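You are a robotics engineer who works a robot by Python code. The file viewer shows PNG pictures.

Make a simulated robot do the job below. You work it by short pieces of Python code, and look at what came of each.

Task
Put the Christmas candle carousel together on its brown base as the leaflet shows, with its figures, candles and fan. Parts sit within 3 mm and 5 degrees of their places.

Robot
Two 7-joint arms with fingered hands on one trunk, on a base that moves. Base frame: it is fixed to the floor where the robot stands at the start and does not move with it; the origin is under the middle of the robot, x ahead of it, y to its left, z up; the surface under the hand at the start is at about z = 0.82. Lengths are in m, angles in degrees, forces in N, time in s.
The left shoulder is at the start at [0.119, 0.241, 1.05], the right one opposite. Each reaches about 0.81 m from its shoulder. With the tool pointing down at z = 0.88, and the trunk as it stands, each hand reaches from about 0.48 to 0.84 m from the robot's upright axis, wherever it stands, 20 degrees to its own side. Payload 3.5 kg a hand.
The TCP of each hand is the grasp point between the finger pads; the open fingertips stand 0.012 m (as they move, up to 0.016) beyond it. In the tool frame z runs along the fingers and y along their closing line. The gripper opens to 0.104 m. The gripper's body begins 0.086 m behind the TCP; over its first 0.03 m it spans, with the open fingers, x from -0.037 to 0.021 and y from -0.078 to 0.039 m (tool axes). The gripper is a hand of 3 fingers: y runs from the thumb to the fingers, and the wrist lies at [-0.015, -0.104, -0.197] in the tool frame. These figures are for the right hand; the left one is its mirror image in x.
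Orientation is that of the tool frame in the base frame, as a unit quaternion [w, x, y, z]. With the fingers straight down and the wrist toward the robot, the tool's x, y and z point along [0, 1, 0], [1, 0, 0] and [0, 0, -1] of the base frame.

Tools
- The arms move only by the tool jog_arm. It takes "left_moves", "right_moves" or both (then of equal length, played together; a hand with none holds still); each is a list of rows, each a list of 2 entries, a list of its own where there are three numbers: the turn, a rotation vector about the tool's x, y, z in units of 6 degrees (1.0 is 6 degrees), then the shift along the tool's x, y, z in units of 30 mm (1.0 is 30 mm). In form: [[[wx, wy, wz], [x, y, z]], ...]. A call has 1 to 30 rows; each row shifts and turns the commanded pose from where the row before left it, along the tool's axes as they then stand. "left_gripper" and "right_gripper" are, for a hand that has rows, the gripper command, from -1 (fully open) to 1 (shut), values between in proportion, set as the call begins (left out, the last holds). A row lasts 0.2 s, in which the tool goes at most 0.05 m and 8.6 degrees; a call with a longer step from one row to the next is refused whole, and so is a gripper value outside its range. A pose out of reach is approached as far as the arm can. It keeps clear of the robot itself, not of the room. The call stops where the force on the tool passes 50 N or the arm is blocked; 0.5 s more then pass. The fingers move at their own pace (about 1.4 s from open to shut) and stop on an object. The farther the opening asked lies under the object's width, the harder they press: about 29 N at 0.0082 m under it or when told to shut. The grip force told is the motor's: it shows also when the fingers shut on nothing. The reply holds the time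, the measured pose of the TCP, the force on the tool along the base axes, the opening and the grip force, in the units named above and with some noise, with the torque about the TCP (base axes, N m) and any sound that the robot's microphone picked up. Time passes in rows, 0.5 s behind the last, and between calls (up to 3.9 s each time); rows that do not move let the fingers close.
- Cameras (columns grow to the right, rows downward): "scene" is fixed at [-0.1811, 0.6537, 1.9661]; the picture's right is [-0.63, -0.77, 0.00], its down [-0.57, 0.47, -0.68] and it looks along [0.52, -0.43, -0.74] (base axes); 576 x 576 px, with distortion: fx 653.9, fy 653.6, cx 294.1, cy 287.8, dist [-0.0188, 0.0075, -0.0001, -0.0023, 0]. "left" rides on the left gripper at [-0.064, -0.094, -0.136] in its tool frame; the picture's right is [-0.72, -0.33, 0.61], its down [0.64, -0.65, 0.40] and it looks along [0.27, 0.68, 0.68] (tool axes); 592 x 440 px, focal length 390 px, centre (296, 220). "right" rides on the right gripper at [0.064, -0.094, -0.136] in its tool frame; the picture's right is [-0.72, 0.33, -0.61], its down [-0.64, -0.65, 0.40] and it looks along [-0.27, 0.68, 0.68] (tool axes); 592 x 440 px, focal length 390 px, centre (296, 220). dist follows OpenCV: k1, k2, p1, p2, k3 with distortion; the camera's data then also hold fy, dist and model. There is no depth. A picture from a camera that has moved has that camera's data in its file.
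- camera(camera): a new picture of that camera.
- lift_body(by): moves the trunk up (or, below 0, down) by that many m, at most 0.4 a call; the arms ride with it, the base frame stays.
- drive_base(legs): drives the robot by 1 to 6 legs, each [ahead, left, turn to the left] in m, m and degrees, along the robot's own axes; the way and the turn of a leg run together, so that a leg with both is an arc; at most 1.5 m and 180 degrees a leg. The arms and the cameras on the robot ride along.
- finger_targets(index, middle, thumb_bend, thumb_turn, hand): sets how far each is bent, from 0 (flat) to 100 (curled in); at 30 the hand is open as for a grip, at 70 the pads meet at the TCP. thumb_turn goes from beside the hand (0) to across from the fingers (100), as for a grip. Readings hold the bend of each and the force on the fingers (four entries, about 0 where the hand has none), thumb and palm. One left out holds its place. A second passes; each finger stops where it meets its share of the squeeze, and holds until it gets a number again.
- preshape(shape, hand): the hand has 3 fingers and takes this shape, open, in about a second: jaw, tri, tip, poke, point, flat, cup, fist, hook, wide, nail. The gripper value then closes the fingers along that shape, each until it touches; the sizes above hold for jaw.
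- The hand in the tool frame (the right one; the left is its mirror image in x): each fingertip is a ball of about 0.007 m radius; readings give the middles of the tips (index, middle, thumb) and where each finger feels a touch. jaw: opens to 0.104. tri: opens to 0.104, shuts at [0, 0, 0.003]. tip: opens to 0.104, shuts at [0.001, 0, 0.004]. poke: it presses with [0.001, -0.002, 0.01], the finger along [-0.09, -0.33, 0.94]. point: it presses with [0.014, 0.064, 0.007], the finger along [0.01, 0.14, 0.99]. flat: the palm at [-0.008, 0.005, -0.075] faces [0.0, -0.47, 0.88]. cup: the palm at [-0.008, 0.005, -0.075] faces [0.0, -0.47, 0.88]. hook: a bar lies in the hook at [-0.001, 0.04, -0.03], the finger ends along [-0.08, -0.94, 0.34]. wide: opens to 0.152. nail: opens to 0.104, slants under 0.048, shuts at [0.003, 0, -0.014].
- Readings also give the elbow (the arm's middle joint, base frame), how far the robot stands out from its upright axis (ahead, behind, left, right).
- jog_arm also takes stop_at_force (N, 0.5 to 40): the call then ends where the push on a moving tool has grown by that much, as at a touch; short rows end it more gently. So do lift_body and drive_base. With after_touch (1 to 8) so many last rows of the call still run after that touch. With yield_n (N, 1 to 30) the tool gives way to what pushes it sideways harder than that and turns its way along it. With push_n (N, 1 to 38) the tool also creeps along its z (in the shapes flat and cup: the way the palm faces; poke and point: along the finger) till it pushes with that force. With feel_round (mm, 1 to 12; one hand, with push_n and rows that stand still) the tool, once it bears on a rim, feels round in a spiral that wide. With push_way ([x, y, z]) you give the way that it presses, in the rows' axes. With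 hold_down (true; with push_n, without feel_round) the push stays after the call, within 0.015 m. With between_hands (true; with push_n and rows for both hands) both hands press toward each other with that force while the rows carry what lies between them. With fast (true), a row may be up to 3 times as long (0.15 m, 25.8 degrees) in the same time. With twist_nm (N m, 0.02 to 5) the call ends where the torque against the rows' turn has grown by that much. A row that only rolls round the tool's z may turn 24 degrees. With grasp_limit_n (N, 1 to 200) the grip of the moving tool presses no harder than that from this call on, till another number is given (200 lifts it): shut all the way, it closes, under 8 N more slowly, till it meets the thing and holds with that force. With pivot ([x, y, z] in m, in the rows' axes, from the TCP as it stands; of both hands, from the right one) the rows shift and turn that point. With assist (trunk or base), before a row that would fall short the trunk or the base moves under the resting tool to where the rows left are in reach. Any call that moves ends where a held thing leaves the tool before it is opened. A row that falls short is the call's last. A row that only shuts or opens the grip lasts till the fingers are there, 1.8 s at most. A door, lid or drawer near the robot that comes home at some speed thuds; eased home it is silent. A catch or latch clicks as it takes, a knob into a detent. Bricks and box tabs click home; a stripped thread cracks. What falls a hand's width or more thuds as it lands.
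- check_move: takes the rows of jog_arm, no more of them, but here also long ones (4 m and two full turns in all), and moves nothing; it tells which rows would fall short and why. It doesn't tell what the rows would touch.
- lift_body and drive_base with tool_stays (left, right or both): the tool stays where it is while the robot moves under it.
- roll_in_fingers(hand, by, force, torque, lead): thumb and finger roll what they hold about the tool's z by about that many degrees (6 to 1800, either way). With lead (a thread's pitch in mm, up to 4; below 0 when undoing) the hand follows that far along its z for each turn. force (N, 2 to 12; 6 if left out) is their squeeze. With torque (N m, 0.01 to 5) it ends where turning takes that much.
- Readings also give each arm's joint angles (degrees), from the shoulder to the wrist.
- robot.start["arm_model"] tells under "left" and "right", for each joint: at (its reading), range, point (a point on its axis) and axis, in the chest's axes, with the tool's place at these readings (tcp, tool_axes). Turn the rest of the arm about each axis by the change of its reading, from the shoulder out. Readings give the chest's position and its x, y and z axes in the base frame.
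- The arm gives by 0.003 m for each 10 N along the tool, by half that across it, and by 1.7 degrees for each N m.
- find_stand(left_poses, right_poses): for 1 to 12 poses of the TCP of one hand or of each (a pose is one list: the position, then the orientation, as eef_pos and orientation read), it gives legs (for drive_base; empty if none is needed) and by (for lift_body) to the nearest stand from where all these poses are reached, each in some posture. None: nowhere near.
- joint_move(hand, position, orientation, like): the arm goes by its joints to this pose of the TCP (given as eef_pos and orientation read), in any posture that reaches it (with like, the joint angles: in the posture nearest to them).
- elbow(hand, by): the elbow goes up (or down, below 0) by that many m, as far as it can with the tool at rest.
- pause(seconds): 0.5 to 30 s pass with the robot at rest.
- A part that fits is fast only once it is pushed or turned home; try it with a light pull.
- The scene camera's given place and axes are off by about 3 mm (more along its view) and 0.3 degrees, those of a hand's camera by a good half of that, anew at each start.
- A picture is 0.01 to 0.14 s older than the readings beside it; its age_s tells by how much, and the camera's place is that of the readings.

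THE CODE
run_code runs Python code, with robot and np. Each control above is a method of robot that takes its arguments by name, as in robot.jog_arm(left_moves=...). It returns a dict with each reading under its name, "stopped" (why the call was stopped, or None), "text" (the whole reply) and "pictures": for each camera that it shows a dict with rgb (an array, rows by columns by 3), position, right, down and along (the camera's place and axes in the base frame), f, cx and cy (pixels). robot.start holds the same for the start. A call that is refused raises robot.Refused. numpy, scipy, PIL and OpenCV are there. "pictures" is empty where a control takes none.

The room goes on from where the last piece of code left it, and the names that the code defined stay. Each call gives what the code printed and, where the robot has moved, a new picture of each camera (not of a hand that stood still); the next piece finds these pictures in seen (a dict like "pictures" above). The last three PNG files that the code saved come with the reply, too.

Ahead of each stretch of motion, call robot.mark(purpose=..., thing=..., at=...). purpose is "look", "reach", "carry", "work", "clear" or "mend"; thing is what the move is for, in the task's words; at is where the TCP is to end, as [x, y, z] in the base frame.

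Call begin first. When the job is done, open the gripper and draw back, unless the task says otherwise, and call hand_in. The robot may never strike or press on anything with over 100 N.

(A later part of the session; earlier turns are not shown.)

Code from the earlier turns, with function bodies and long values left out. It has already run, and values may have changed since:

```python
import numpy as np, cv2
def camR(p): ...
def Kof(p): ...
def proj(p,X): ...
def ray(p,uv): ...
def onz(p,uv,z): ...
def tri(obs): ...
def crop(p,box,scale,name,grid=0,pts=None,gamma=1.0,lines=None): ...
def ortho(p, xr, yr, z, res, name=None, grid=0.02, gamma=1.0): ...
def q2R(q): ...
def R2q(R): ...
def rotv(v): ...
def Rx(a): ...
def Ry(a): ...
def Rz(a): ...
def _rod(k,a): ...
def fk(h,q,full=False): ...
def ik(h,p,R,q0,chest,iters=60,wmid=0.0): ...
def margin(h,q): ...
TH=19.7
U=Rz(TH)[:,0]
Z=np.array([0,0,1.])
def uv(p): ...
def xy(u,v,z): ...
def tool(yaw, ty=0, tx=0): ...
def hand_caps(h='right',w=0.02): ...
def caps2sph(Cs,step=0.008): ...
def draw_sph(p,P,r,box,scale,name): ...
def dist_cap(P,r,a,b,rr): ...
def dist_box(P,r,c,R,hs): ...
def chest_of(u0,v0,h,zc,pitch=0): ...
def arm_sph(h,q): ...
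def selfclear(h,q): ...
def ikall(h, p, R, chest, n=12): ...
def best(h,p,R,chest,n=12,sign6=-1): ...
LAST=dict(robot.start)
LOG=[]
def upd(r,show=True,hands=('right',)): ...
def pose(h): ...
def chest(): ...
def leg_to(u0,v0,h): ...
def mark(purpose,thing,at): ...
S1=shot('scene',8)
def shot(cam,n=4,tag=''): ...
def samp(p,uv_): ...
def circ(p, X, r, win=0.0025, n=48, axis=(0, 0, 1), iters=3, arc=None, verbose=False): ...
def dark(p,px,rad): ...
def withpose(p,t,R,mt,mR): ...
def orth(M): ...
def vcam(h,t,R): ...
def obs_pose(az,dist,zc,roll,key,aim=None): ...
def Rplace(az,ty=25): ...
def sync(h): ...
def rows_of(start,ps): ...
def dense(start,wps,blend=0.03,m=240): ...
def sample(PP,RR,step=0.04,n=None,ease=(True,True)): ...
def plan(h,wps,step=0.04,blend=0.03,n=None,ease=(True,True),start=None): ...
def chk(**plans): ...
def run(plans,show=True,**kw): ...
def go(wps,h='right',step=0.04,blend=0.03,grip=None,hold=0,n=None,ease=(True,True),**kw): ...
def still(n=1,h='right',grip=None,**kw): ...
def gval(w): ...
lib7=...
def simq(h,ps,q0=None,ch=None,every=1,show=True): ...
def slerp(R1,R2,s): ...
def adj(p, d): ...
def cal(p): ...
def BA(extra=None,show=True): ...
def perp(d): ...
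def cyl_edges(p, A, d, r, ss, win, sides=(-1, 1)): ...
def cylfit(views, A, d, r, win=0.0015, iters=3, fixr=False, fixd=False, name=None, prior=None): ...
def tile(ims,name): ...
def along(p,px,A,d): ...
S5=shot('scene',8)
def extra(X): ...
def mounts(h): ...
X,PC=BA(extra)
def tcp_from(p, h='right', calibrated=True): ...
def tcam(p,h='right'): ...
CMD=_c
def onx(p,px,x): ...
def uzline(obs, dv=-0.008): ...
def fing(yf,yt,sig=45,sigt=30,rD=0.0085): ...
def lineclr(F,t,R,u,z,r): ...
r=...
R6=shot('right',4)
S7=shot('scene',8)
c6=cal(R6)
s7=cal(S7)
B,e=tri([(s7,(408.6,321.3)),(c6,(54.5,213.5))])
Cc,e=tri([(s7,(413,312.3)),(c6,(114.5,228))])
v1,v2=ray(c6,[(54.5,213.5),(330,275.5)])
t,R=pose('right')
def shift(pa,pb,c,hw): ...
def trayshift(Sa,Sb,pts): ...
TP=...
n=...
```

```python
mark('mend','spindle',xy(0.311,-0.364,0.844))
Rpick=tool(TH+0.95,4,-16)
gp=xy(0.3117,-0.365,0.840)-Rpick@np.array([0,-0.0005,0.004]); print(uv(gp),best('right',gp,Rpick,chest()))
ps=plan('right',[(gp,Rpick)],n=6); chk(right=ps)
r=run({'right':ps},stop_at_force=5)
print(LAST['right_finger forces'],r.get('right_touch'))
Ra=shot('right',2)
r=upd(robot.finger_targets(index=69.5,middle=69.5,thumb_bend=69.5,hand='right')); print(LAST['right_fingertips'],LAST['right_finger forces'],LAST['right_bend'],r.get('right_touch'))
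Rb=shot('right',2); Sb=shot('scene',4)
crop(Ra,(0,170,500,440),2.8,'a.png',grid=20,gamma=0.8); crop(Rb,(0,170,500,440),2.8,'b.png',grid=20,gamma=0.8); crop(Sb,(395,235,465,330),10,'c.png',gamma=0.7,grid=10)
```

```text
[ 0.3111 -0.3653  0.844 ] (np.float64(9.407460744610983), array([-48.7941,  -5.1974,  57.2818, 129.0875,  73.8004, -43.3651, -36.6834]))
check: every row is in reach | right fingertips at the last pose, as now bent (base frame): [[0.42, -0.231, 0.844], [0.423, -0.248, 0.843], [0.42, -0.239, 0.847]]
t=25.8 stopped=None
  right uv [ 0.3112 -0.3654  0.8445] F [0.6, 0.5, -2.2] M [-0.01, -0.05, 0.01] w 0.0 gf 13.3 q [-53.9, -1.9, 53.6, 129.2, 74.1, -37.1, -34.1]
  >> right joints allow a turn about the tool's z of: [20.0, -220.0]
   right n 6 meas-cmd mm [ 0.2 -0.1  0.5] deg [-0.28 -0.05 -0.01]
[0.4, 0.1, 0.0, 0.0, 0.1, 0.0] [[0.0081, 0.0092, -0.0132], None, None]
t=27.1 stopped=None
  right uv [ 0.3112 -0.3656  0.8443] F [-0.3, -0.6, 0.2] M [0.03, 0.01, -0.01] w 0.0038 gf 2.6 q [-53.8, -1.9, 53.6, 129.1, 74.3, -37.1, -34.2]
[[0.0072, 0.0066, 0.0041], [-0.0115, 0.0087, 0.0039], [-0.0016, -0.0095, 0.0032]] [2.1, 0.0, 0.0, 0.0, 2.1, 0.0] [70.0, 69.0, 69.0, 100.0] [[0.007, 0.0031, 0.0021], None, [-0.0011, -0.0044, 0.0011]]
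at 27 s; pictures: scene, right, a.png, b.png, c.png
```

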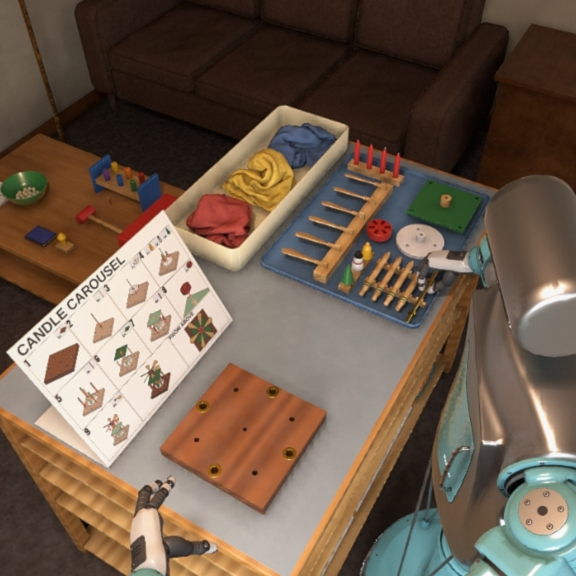

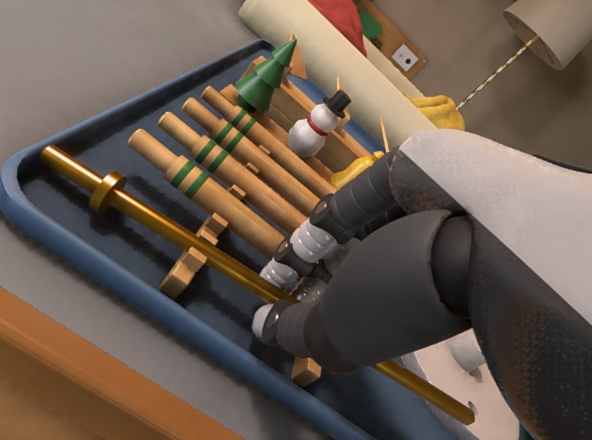

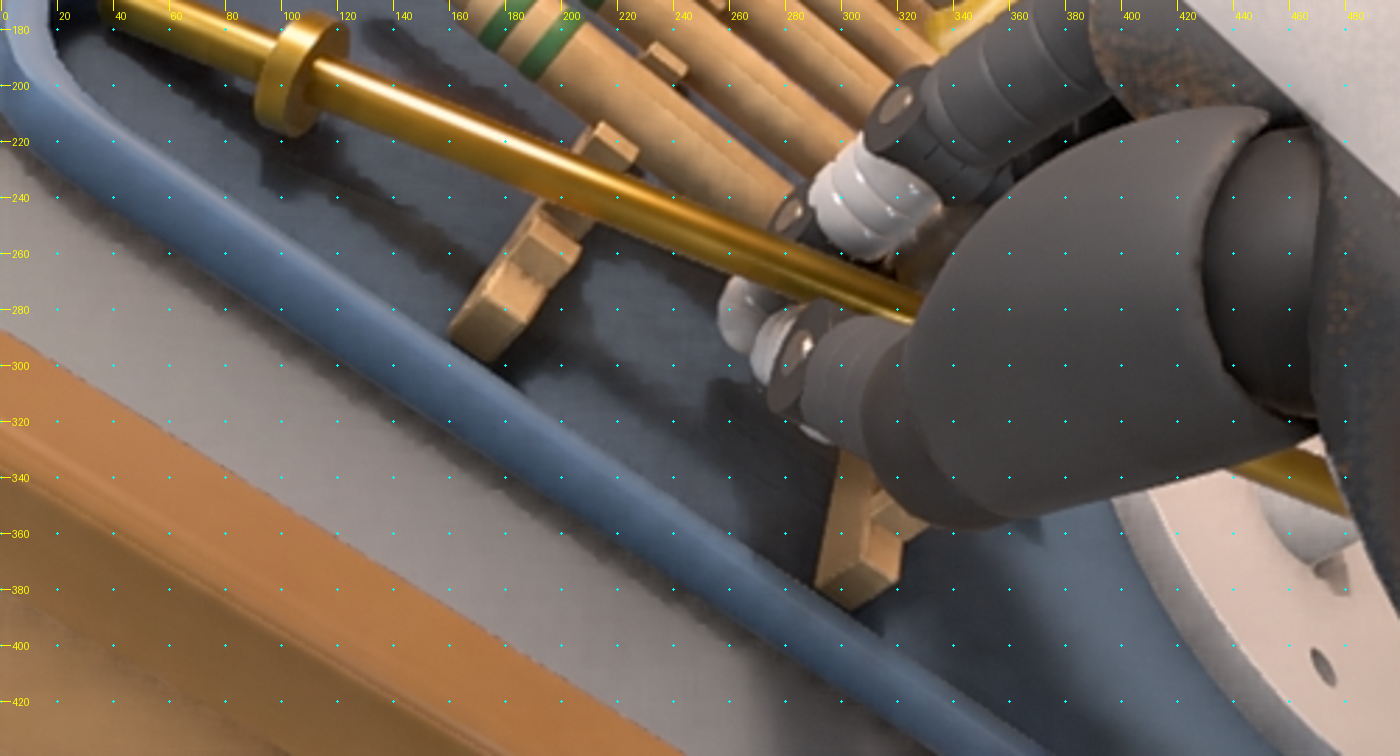

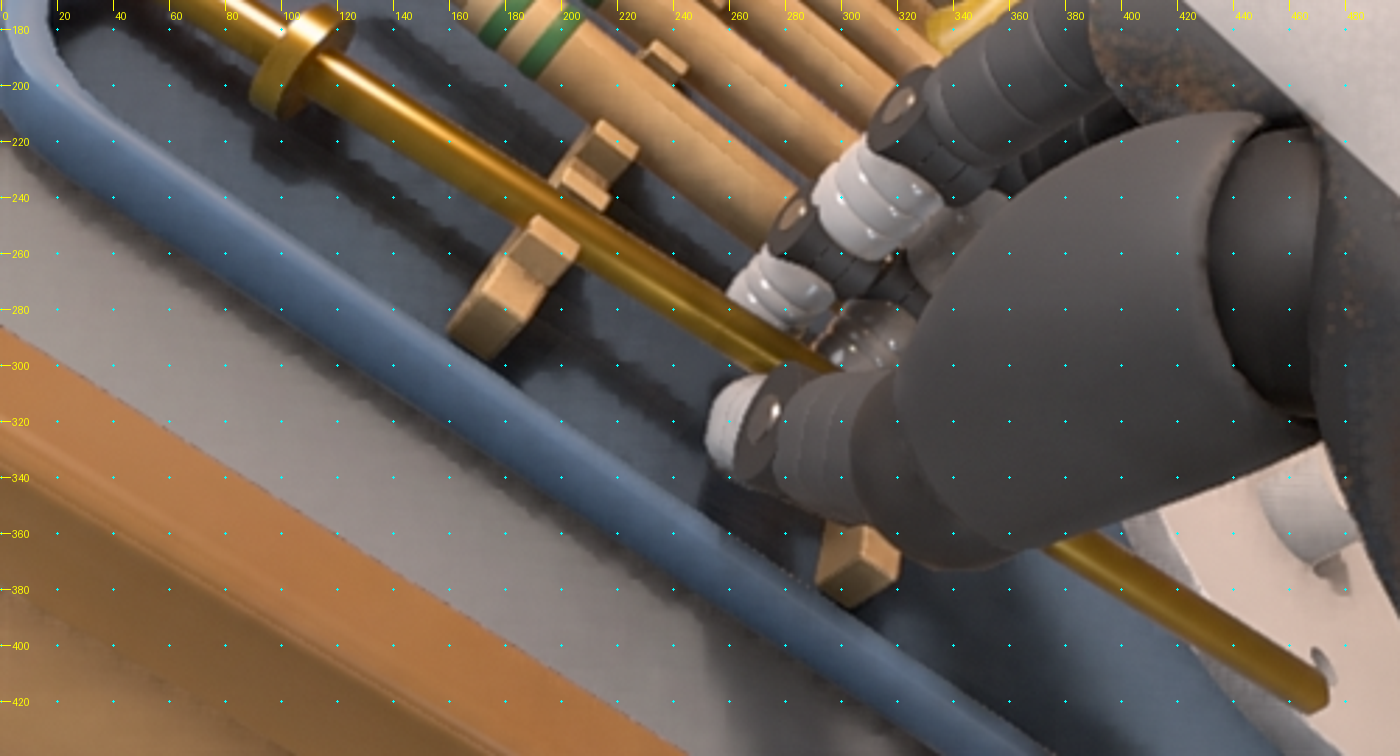

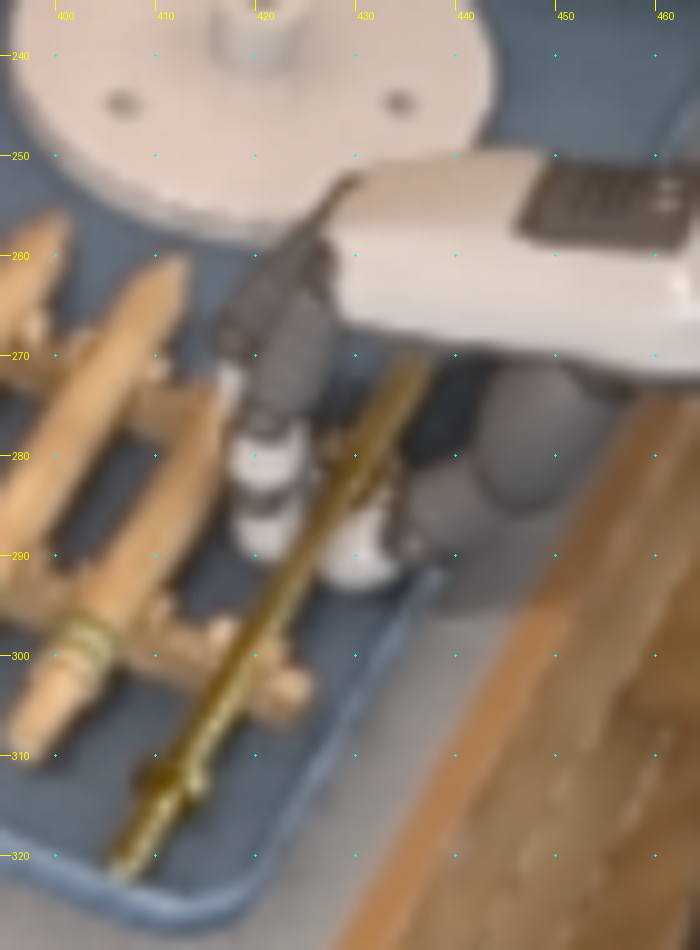

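```python
cb=cal(Rb); sb=cal(Sb)
B,e=tri([(sb,(406.7,321.3)),(cb,(47,152.5))]); print(uv(B),e)
Cc,e=tri([(sb,(411.3,312.6)),(cb,(107,191.5))]); print(uv(Cc),e)
v1,v2=ray(cb,[(107,191.5),(468,416)]); n=np.cross(v1,v2); n/=np.linalg.norm(n)
for px in ((436,271),(426,287),(419,300)):
    v=ray(sb,px)[0]; P_=sb['position']+v*((cb['position']-sb['position'])@n)/(v@n); print(px,uv(P_))
# assume the rod is on the cradle line: height from the right camera alone
for px in ((47,152.5),(107,191.5),(200,249),(270,291.5),(400,375),(470,417)):
    v=ray(cb,px)[0]; s=(0.3117-cb['position']@U)/(v@U); print(px,uv(cb['position']+s*v))
Tb=tcam(Rb)
for px in ((270,291.5),(285,300.5)):
    v=ray(Tb,px)[0]; print(Tb['position']+v*(-0.0007-Tb['position'][1])/v[1])
crop(Rb,(230,230,340,350),10,'a.png',grid=10,gamma=0.8)
```

```text
[ 0.3095 -0.2567  0.8348] [array([-0. , -0.1]), array([-0.7,  0.2])]
[ 0.3102 -0.2832  0.837 ] [array([0. , 0.1]), array([ 0.6, -0.2])]
(436, 271) [ 0.309  -0.4186  0.8531]
(426, 287) [ 0.3108 -0.3658  0.8455]
(419, 300) [ 0.3095 -0.3233  0.8419]
(47, 152.5) [ 0.3117 -0.2559  0.833 ]
(107, 191.5) [ 0.3117 -0.2827  0.8353]
(200, 249) [ 0.3117 -0.3265  0.8404]
(270, 291.5) [ 0.3117 -0.3618  0.8449]
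(400, 375) [ 0.3117 -0.4356  0.8519]
(470, 417) [ 0.3117 -0.4781  0.8576]
[ 0.0061 -0.0007 -0.0019]
[-0.0013 -0.0007 -0.0037]
at 27 s; pictures: a.png
```

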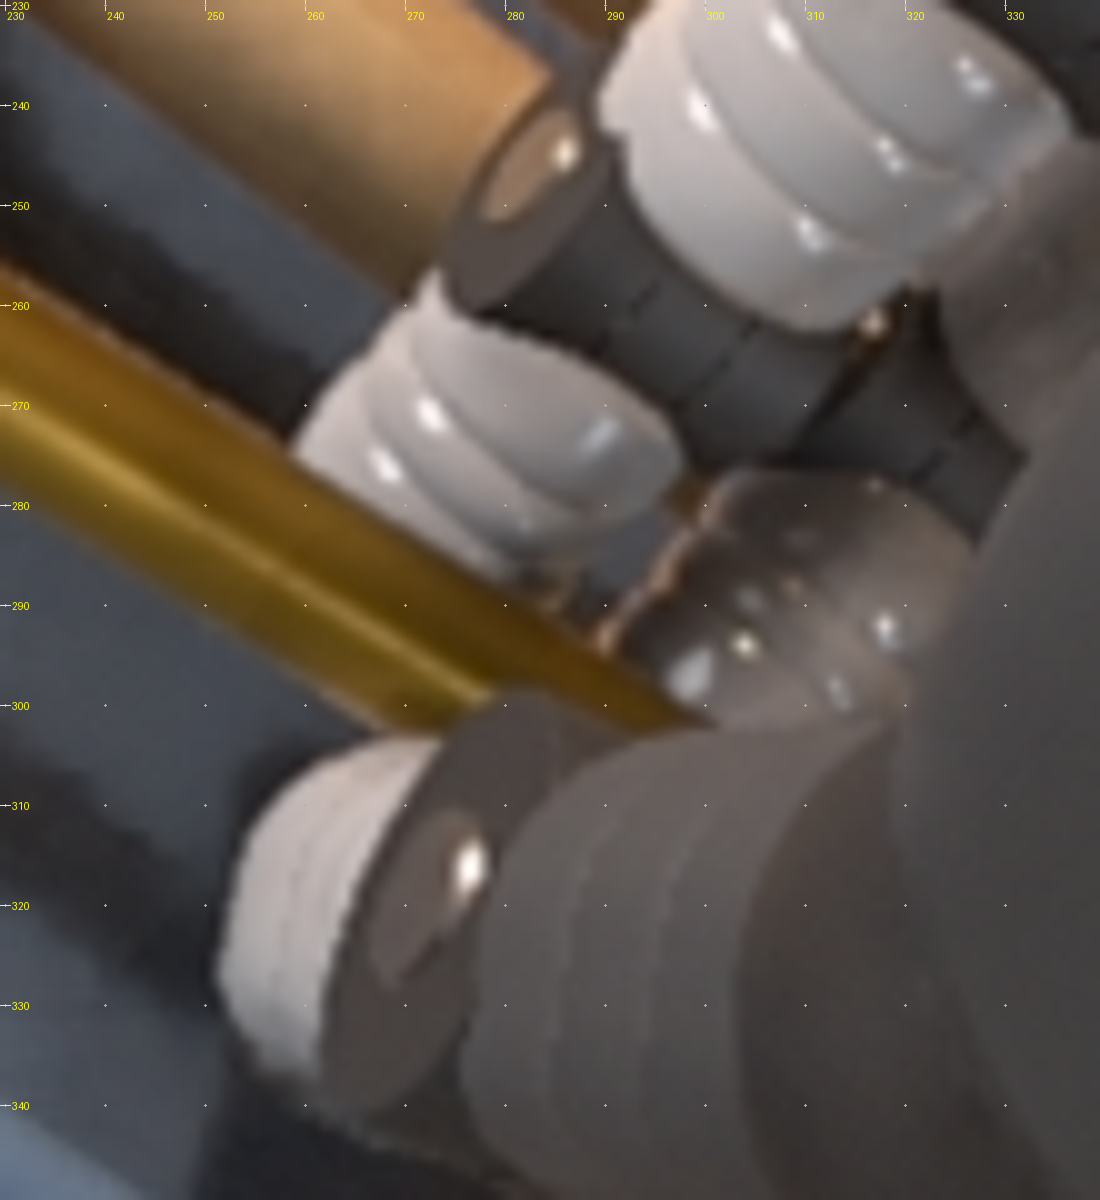

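```python
r=upd(robot.finger_targets(index=67.3,middle=67.3,thumb_bend=67.3,hand='right')); print(LAST['right_fingertips'],LAST['right_finger forces'],LAST['right_bend'],r.get('right_touch'))
Rb=shot('right',2); cb=cal(Rb); Tb=tcam(Rb)
crop(Rb,(0,130,500,440),2.8,'b.png',grid=20,gamma=0.8,lines=[proj(cb,[xy(0.311,-0.25,0.84),xy(0.313,-0.48,0.84)])]); crop(Rb,(230,230,340,350),10,'a.png',grid=10,gamma=0.8,lines=[proj(Tb,[(0.02,-0.0007,0.0037+0.0014),(-0.02,-0.0007,0.0037-0.0014)])])
```

```text
t=28.1 stopped=None
  right uv [ 0.3111 -0.3655  0.8446] F [0.4, -0.1, 0.0] M [-0.02, -0.02, -0.01] w 0.0104 gf 0.7 q [-53.9, -1.9, 53.6, 129.1, 74.3, -37.2, -34.2]
[[0.0076, 0.0108, 0.0039], [-0.0112, 0.0113, 0.0046], [-0.0014, -0.0132, 0.0031]] [0.0, 0.0, 0.0, 0.0, 0.2, 0.0] [67.0, 67.0, 65.0, 100.0] None
at 28 s; pictures: scene, right, b.png, a.png
```

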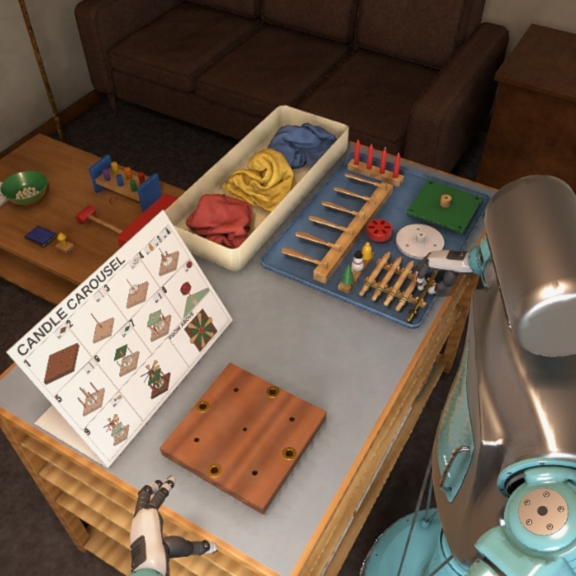

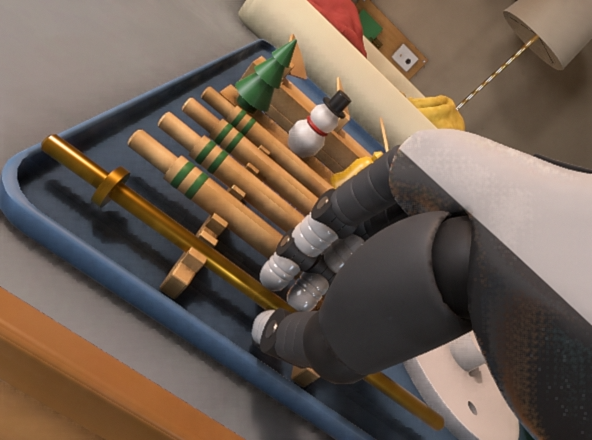

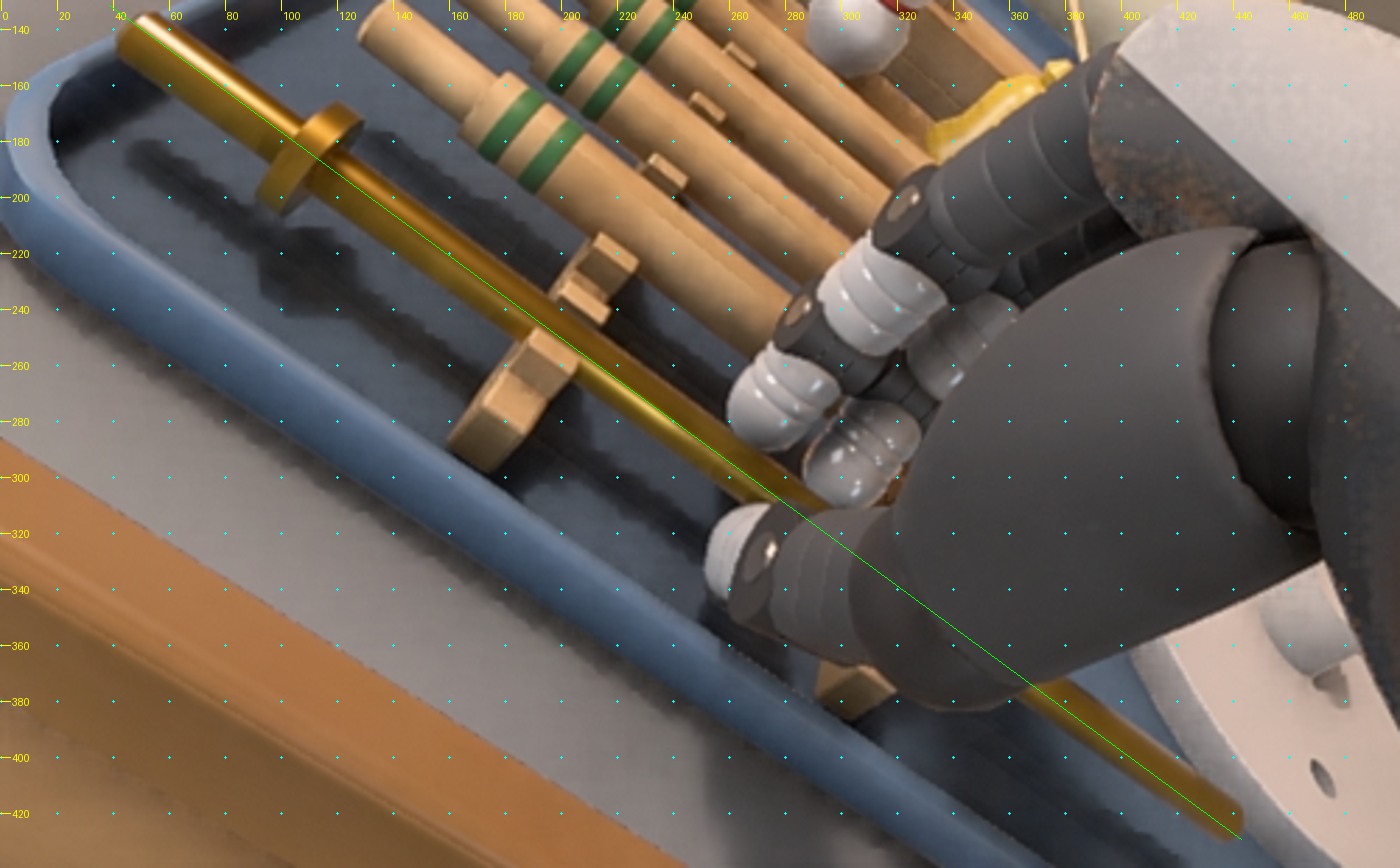

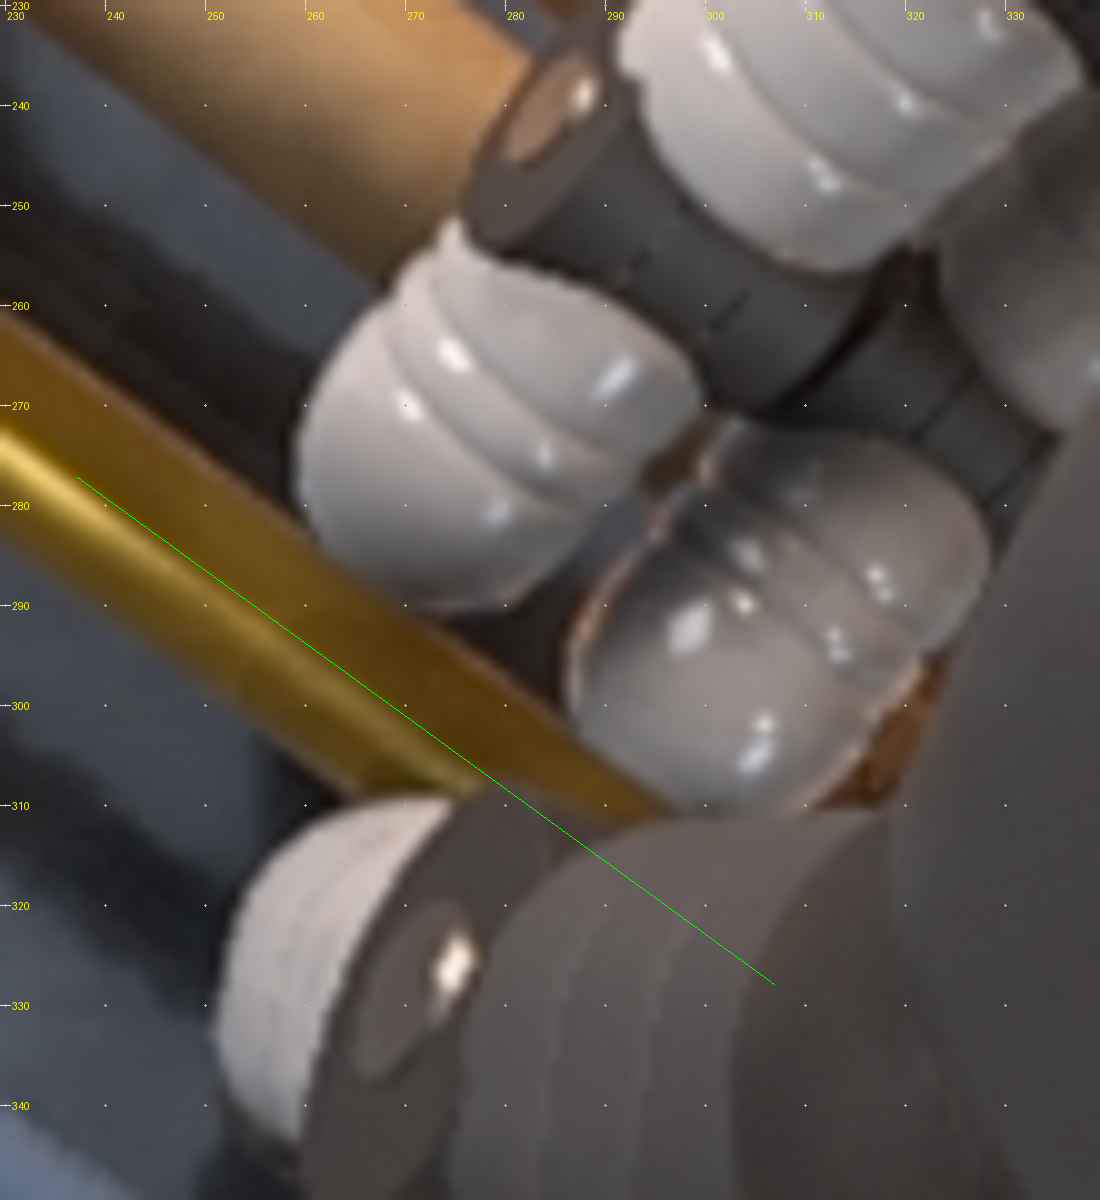

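```python
def fin(r=None): print('  tips',LAST['right_fingertips'],'ff',LAST['right_finger forces'],'bend',LAST['right_bend'],'touch',(r or LOG[-1]).get('right_touch'))
mark('reach','spindle',gp)
r=still(1,grip=1.0,grasp_limit_n=7); fin()
Rc=shot('right',2); Tc=tcam(Rc)
crop(Rc,(230,230,340,350),10,'a.png',grid=10,gamma=0.8,lines=[proj(Tc,[(0.02,-0.0007,0.0037+0.0014),(-0.02,-0.0007,0.0037-0.0014)])])
```

```text
t=28.9 stopped=None
  right uv [ 0.3111 -0.3656  0.8447] F [0.1, -0.2, 0.8] M [0.01, 0.03, 0.0] w 0.0044 gf 6.9 q [-53.9, -1.8, 53.6, 129.1, 74.3, -37.2, -34.2]
  >> right joints allow a turn about the tool's z of: [20.0, -220.0]
   right n 1 meas-cmd mm [-0.1 -0.2  0.5] deg [-0.11  0.03  0.  ]
  tips [[0.0062, 0.0082, 0.0044], [-0.0106, 0.0085, 0.0044], [-0.0003, -0.0105, 0.0028]] ff [3.4, 1.7, 0.1, 0.0, 5.4, 0.0] bend [69.0, 69.0, 67.0, 100.0] touch [[0.0053, 0.0022, 0.0042], [-0.0111, 0.0035, 0.0038], [-0.0007, -0.0054, 0.0043]]
at 29 s; pictures: scene, right, a.png
```

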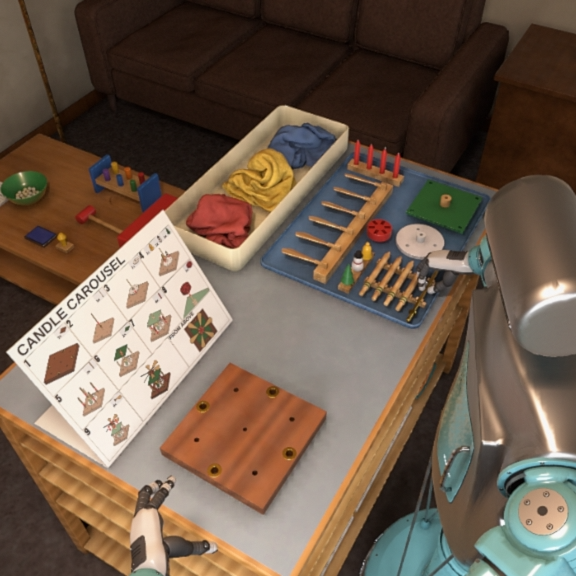

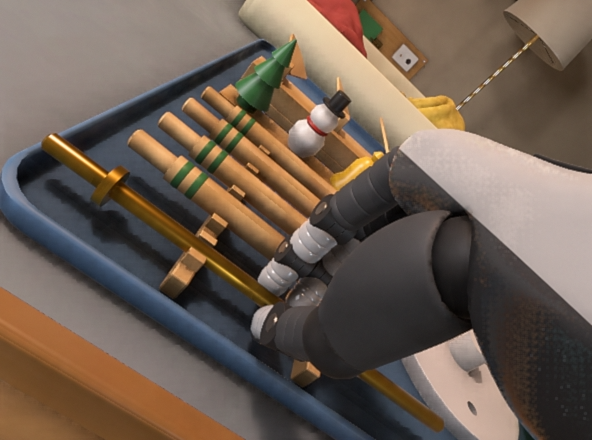

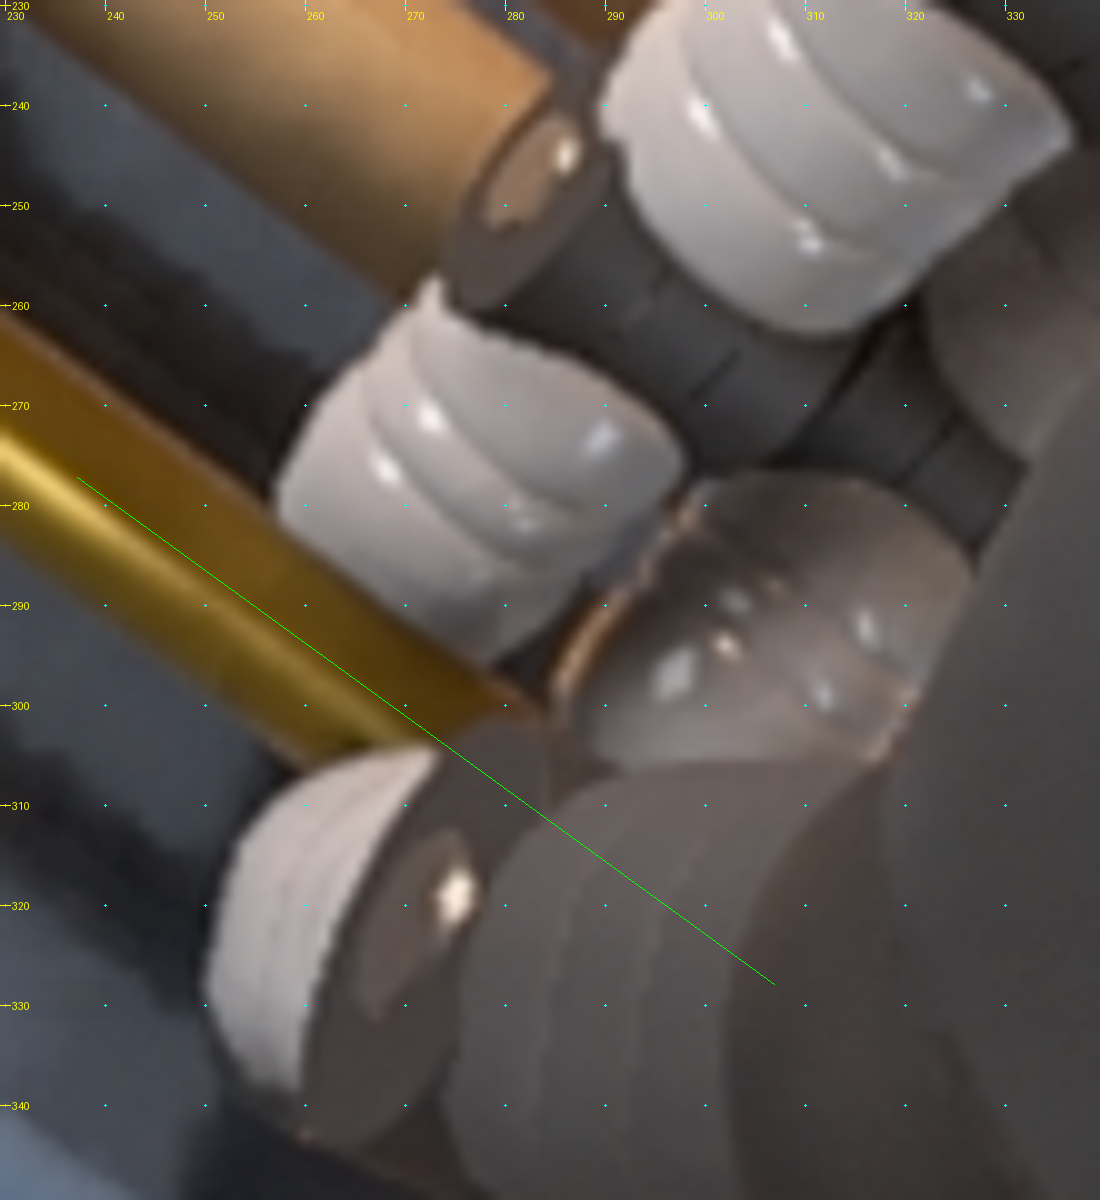

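```python
cu,cv,bz=0.4635,0.1641,0.8496
mark('carry','spindle',xy(cu,cv,0.935))
t0,R0_=CMD['right']
r=go((t0+0.05*Z-0.005*U,R0_),step=0.015,grasp_limit_n=11,ease=(True,False)); fin()
Rd=shot('right',2); Td=tcam(Rd)
crop(Rd,(0,100,500,440),2.8,'a.png',grid=20,gamma=0.8,lines=[proj(Td,[(0.11,-0.0007,0.0037+0.0077),(-0.11,-0.0007,0.0037-0.0077)])])
for az in (0,-10,-20,-30):
    b=best('right',xy(cu,cv,0.934),Rplace(az,4),chest()); print(az,round(b[0]),b[1].round(0))
Rp=Rplace(-10,4); R1=CMD['right'][1]
wp=[(xy(0.36,-0.36,0.96),R1),(xy(0.53,-0.28,1.01),slerp(R1,Rp,0.25)),(xy(0.58,-0.06,1.02),slerp(R1,Rp,0.7)),(xy(cu+0.02,cv-0.02,1.0),Rp),(xy(cu,cv,0.975),Rp)]
ps=plan('right',wp,blend=0.07); qs=simq('right',ps,every=2); print(len(ps))
if len(ps)<=30: chk(right=ps)
```

```text
t=30.3 stopped=None
  right uv [ 0.306  -0.3637  0.8938] F [0.2, -0.3, -0.9] M [-0.04, 0.0, 0.0] w 0.0028 gf 11.2 q [-58.6, -1.7, 59.6, 136.9, 75.6, -40.3, -26.8]
  >> right joints allow a turn about the tool's z of: [20.0, -210.0]
   right n 5 meas-cmd mm [-0.1  1.7 -0.6] deg [-0.05  0.18  0.01]
  tips [[0.0062, 0.0082, 0.0044], [-0.0106, 0.0085, 0.0044], [-0.0005, -0.0101, 0.0028]] ff [5.8, 3.9, 0.0, 0.0, 9.5, 0.0] bend [69.0, 69.0, 68.0, 100.0] touch [[0.0061, 0.0028, 0.0048], [-0.0115, 0.0025, 0.0046], [-0.0003, -0.0052, 0.0038]]
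0 33 [ 29.  22. -68. 111. -53. -58.  -9.]
-10 34 [ 32.  16. -73. 106. -55. -72.  -7.]
-20 27 [ 36.   9. -75.  99. -55. -84.  -5.]
-30 20 [ 39.   3. -76.  90. -56. -93.  -3.]
0 [ 0.316 -0.364  0.906] [-58.   0.  61. 138.  74. -42. -22.] err 0.000 self 0.035 elbow [-0.11 -0.31  1.07]
2 [ 0.363 -0.356  0.954] [-54.  11.  67. 143.  65. -50.  -4.] err 0.000 self 0.063 elbow [-0.07 -0.36  1.06]
4 [ 0.429 -0.328  0.98 ] [-44.  23.  61. 144.  51. -56.   5.] err 0.003 self 0.093 elbow [ 0.   -0.39  1.03]
6 [ 0.495 -0.296  1.   ] [-32.  35.  49. 142.  35. -60.  10.] err 0.000 self 0.120 elbow [ 0.08 -0.41  1.02]
8 [ 0.537 -0.246  1.011] [-21.  43.  32. 141.  20. -61.  12.] err 0.000 self 0.134 elbow [ 0.14 -0.41  1.02]
10 [ 0.551 -0.187  1.014] [-11.  46.  12. 142.   3. -63.  11.] err 0.000 self 0.138 elbow [ 0.19 -0.4   1.01]
12 [ 0.565 -0.127  1.017] [  3.  45.  -7. 139. -10. -65.   6.] err 0.000 self 0.134 elbow [ 0.23 -0.37  1.  ]
14 [ 0.574 -0.066  1.019] [ 14.  41. -23. 134. -19. -64.  -3.] err 0.000 self 0.123 elbow [ 0.25 -0.33  0.98]
16 [0.55  0.004 1.014] [ 19.  32. -36. 131. -31. -66. -11.] err 0.000 self 0.105 elbow [ 0.26 -0.29  0.96]
18 [0.517 0.073 1.007] [ 23.  24. -48. 126. -41. -66. -18.] err 0.000 self 0.085 elbow [ 0.26 -0.24  0.95]
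20 [0.483 0.141 0.997] [ 26.  15. -57. 118. -49. -66. -24.] err 0.000 self 0.064 elbow [ 0.26 -0.19  0.94]
22 [0.463 0.164 0.975] [ 25.  12. -61. 112. -54. -66. -21.] err 0.000 self 0.054 elbow [ 0.24 -0.18  0.93]
23
check: right hand would fall short: row 5, 10, 11 (row 5: joint 4 at its end (1 is at the shoulder); short by 0.038 m and 5.0 degrees; another posture of the arm reaches the last pose; with assist the robot looks for a place from which the rows are in reach) | right fingertips at the last pose, as now bent (base frame): [[0.384, 0.319, 0.97], [0.385, 0.319, 0.987], [0.387, 0.301, 0.977]]
at 30 s; pictures: scene, right, a.png
```

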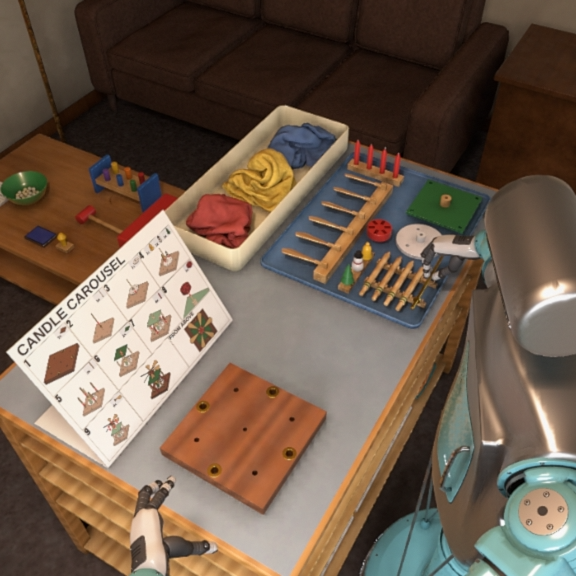

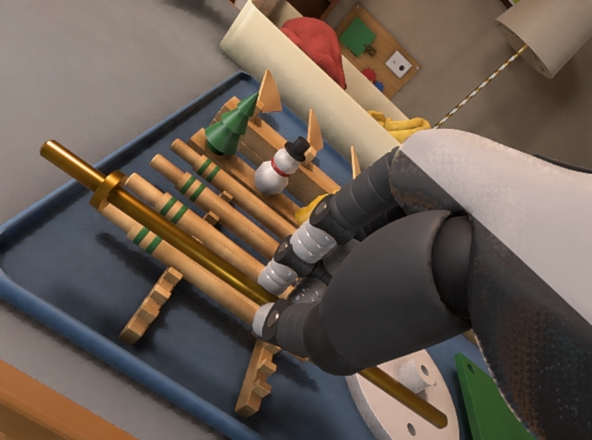

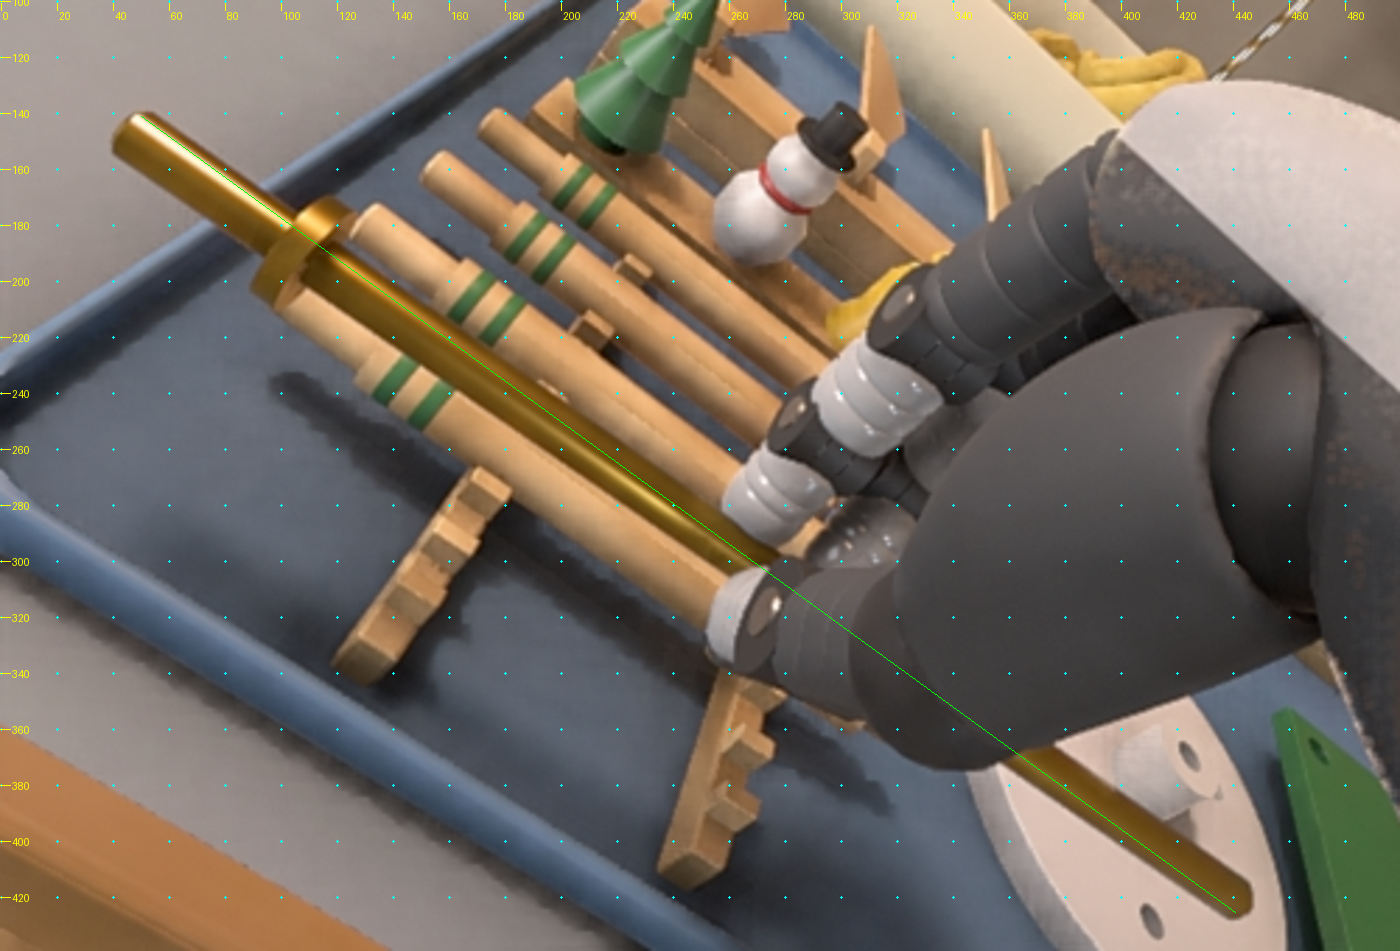

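```python
lib7+=r'''
from scipy.ndimage import gaussian_filter1d, maximum_filter1d
def shoulder(h='right'): cp,cR=chest(); return cp+cR@np.array([0.02,-0.2405 if h=='right' else 0.2405,0])
def transit(wps,h='right',dmin=0.275,step=0.042,blend=0.07,n=None,ease=(True,True),start=None):
    PP,RR=dense(start or CMD[h],wps,blend); S=shoulder(h); W=PP+RR.apply([-0.015 if h=='right' else 0.015,-0.104,-0.197])-S
    hd=np.linalg.norm(W[:,:2],axis=1); need=np.clip(np.sqrt(np.clip(dmin**2-W[:,2]**2,0,None))-hd,0,None)
    m=len(PP); k=max(3,m//14); need=gaussian_filter1d(maximum_filter1d(need,k),k/2); i=np.arange(m); need*=np.clip(np.minimum(i,m-1-i)/(1.5*k),0,1)
    PP=PP+np.c_[W[:,:2]/hd[:,None]*need[:,None],np.zeros(m)]
    return sample(PP,RR,step,n,ease)
def okchk(ps,h='right'):
    r=robot.check_move(**{h+'_moves':rows_of(CMD[h],ps)}); ok='every row is in reach' in r['text']
    if not ok: print('check:',r['text'].split('\n')[0])
    return ok
'''
open('lib7.py','w').write(lib7); exec(lib7)
Rp=Rplace(-5,4); R1=CMD['right'][1]
wp=[(xy(0.35,-0.36,0.935),R1),(xy(0.53,-0.28,0.975),slerp(R1,Rp,0.25)),(xy(0.58,-0.06,1.0),slerp(R1,Rp,0.7)),(xy(cu+0.02,cv-0.02,0.995),Rp),(xy(cu,cv,0.975),Rp)]
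ps=transit(wp); qs=simq('right',ps,every=2); print(len(ps),okchk(ps))
print([round((p+R@np.array([0.11,0,0.012]))[2],3) for p,R in ps])
```

```text
0 [ 0.318 -0.368  0.905] [-58.   1.  62. 137.  74. -42. -22.] err 0.000 self 0.037 elbow [-0.1  -0.32  1.07]
2 [ 0.381 -0.382  0.937] [-52.  14.  65. 135.  67. -47. -10.] err 0.000 self 0.071 elbow [-0.05 -0.37  1.06]
4 [ 0.455 -0.353  0.953] [-42.  25.  57. 135.  51. -50.  -2.] err 0.000 self 0.097 elbow [ 0.02 -0.39  1.03]
6 [ 0.521 -0.308  0.968] [-29.  34.  44. 134.  35. -52.   2.] err 0.000 self 0.116 elbow [ 0.09 -0.4   1.01]
8 [ 0.555 -0.245  0.98 ] [-18.  37.  28. 135.  18. -53.   2.] err 0.000 self 0.121 elbow [ 0.14 -0.39  0.99]
10 [ 0.571 -0.179  0.987] [ -9.  36.  12. 135.   3. -53.  -1.] err 0.000 self 0.118 elbow [ 0.17 -0.37  0.98]
12 [ 0.575 -0.114  0.994] [ -0.  34.  -3. 134.  -9. -53.  -7.] err 0.000 self 0.111 elbow [ 0.19 -0.34  0.96]
14 [ 0.571 -0.048  0.999] [  7.  31. -16. 131. -20. -52. -15.] err 0.000 self 0.102 elbow [ 0.21 -0.31  0.95]
16 [0.539 0.026 0.998] [ 11.  24. -30. 129. -32. -52. -23.] err 0.000 self 0.084 elbow [ 0.21 -0.27  0.94]
18 [0.504 0.1   0.996] [ 14.  17. -41. 124. -41. -53. -30.] err 0.000 self 0.065 elbow [ 0.21 -0.22  0.93]
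20 [0.471 0.156 0.983] [ 16.  10. -49. 117. -50. -52. -32.] err 0.000 self 0.047 elbow [ 0.2  -0.19  0.92]
21 [0.463 0.164 0.975] [ 15.   9. -50. 115. -52. -52. -31.] err 0.000 self 0.042 elbow [ 0.2  -0.18  0.92]
22 True
[np.float64(0.9), np.float64(0.919), np.float64(0.928), np.float64(0.931), np.float64(0.931), np.float64(0.932), np.float64(0.931), np.float64(0.929), np.float64(0.924), np.float64(0.918), np.float64(0.913), np.float64(0.909), np.float64(0.905), np.float64(0.902), np.float64(0.899), np.float64(0.895), np.float64(0.891), np.float64(0.888), np.float64(0.886), np.float64(0.882), np.float64(0.872), np.float64(0.864)]
at 30 s; pictures: scene
```

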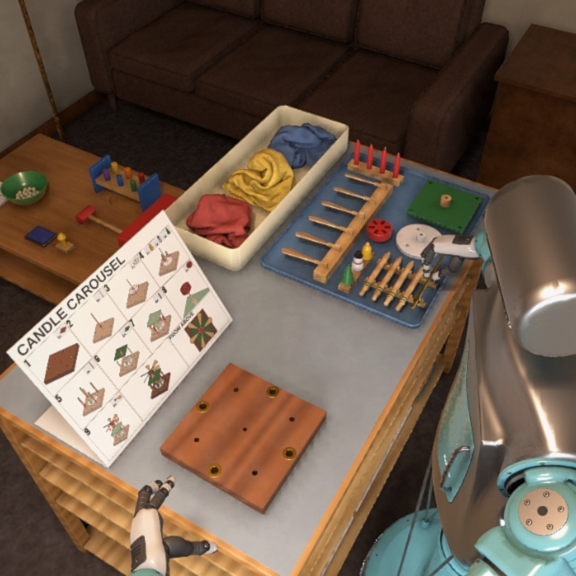

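```python
lib10=r'''
RT=Rz(TH)
def BOX(u0,u1,v0,v1,z0,z1): return ('b',xy((u0+u1)/2,(v0+v1)/2,(z0+z1)/2),RT,np.array([u1-u0,v1-v0,z1-z0])/2)
def CAP(u,v,z0,z1,r): return ('c',xy(u,v,z0),xy(u,v,max(z0,z1-r)),r)
def clear(ps,held=None,w=0.03,skip=(),arm=True,h='right',show=True,q0=None):
    Ph,rh=caps2sph(hand_caps(h,w)); parts={'hand':(Ph,rh)}
    if held is not None: parts['held']=caps2sph(held,0.004)
    qs=simq(h,ps,q0=q0,show=False) if arm else None; cp,cR=chest(); out={}
    for i,(p,R) in enumerate(ps):
        S_={k:(P@R.T+p,r) for k,(P,r) in parts.items()}
        if arm: P,r=arm_sph(h,qs[i]); S_['arm']=(P@cR.T+cp,r)
        for k,(P,r) in S_.items():
            for n,o in OB.items():
                if n in skip: continue
                d=(dist_box(P,r,*o[1:]) if o[0]=='b' else dist_cap(P,r,*o[1:])).min()
                if d<out.get((k,n),(9,))[0]: out[(k,n)]=(d,i)
    L=sorted(out.items(),key=lambda t:t[1][0])
    if show: print('clear:',', '.join('%s-%s %.0f@%d'%(k[0],k[1],v[0]*1000,v[1]) for k,v in L[:6]))
    return L[0][1][0]
'''
open('lib10.py','w').write(lib10); exec(lib10)
tl,Rl=pose('left')
OB={'table':BOX(0.25,0.95,-0.85,0.38,0.5,0.822),'tray':BOX(0.28,0.71,-0.78,-0.245,0.82,0.835),'base':BOX(cu-.117,cu+.117,cv-.117,cv+.117,0.82,bz),
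'tree':CAP(0.480,-0.292,0.84,0.902,0.014),'snow':CAP(0.481,-0.344,0.84,0.895,0.015),'bell':CAP(0.481,-0.395,0.84,0.882,0.014),
'posts':BOX(0.333,0.445,-0.433,-0.268,0.825,0.852),'hub':CAP(0.49,-0.481,0.83,0.862,0.031),'disc':CAP(0.391,-0.519,0.83,0.853,0.012),'roof':CAP(0.387,-0.668,0.83,0.872,0.013),
'blades':BOX(0.535,0.68,-0.68,-0.26,0.825,0.885),'candles':BOX(0.535,0.69,-0.715,-0.695,0.825,0.925),'basket':BOX(0.72,0.95,-0.72,-0.12,0.82,0.93),
'leaflet':('b',xy(0.655+0.075,0.145,0.82+0.135),RT@Ry(29),np.array([0.004,0.215,0.16])),
'lfing':('c',tl+Rl@np.array([0,0.058,0.003]),tl+Rl@np.array([0,0.03,-0.1]),0.022),'lthumb':('c',tl+Rl@np.array([0,-0.06,0.003]),tl+Rl@np.array([0,-0.03,-0.1]),0.015)}
print(uv(tri([(PC['S'],(163.5,208.5)),(PC['L5'],(358.5,31))])[0]),uv(tri([(PC['S'],(5.5,351.5)),(PC['L5'],(103,30))])[0]))
held=[((0.11,-0.001,0.0117),(-0.114,-0.001,-0.004),0.004)]
d=clear(ps,held,w=0.007)
if d>0.01:
    r=run({'right':ps}); fin()
    R8=shot('right',4); L8=shot('left',6); S8=shot('scene',6)
    crop(L8,(300,60,592,400),4,'a.png',grid=20); crop(R8,(0,40,400,400),3,'b.png',grid=20)
```

```text
[ 0.8033 -0.0678  1.0857] [0.7998 0.3536 1.0856]
clear: held-base 11@21, held-table 38@21, held-tree 39@5, hand-posts 43@0, held-posts 47@0, hand-snow 50@5
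t=35.2 stopped=None
  right uv [0.4623 0.1636 0.9761] F [0.5, 0.5, -0.5] M [0.0, 0.04, -0.01] w 0.0034 gf 11.3 q [16.7, 10.1, -51.9, 115.4, -52.2, -53.9, -29.1]
  >> right joints allow a turn about the tool's z of: [90.0, -100.0]
   right n 22 meas-cmd mm [-1.2 -0.5  1.1] deg [-0.06  0.01 -0.32]
  tips [[0.0053, 0.0069, 0.0045], [-0.0106, 0.0085, 0.0044], [-0.001, -0.009, 0.0021]] ff [5.1, 3.6, 0.0, 0.2, 8.5, 0.1] bend [70.0, 69.0, 68.0, 100.0] touch [[0.007, 0.0027, 0.006], [-0.0107, 0.0029, 0.0045], [-0.0008, -0.0042, 0.0044]]
at 35 s; pictures: scene, right, a.png, b.png
```

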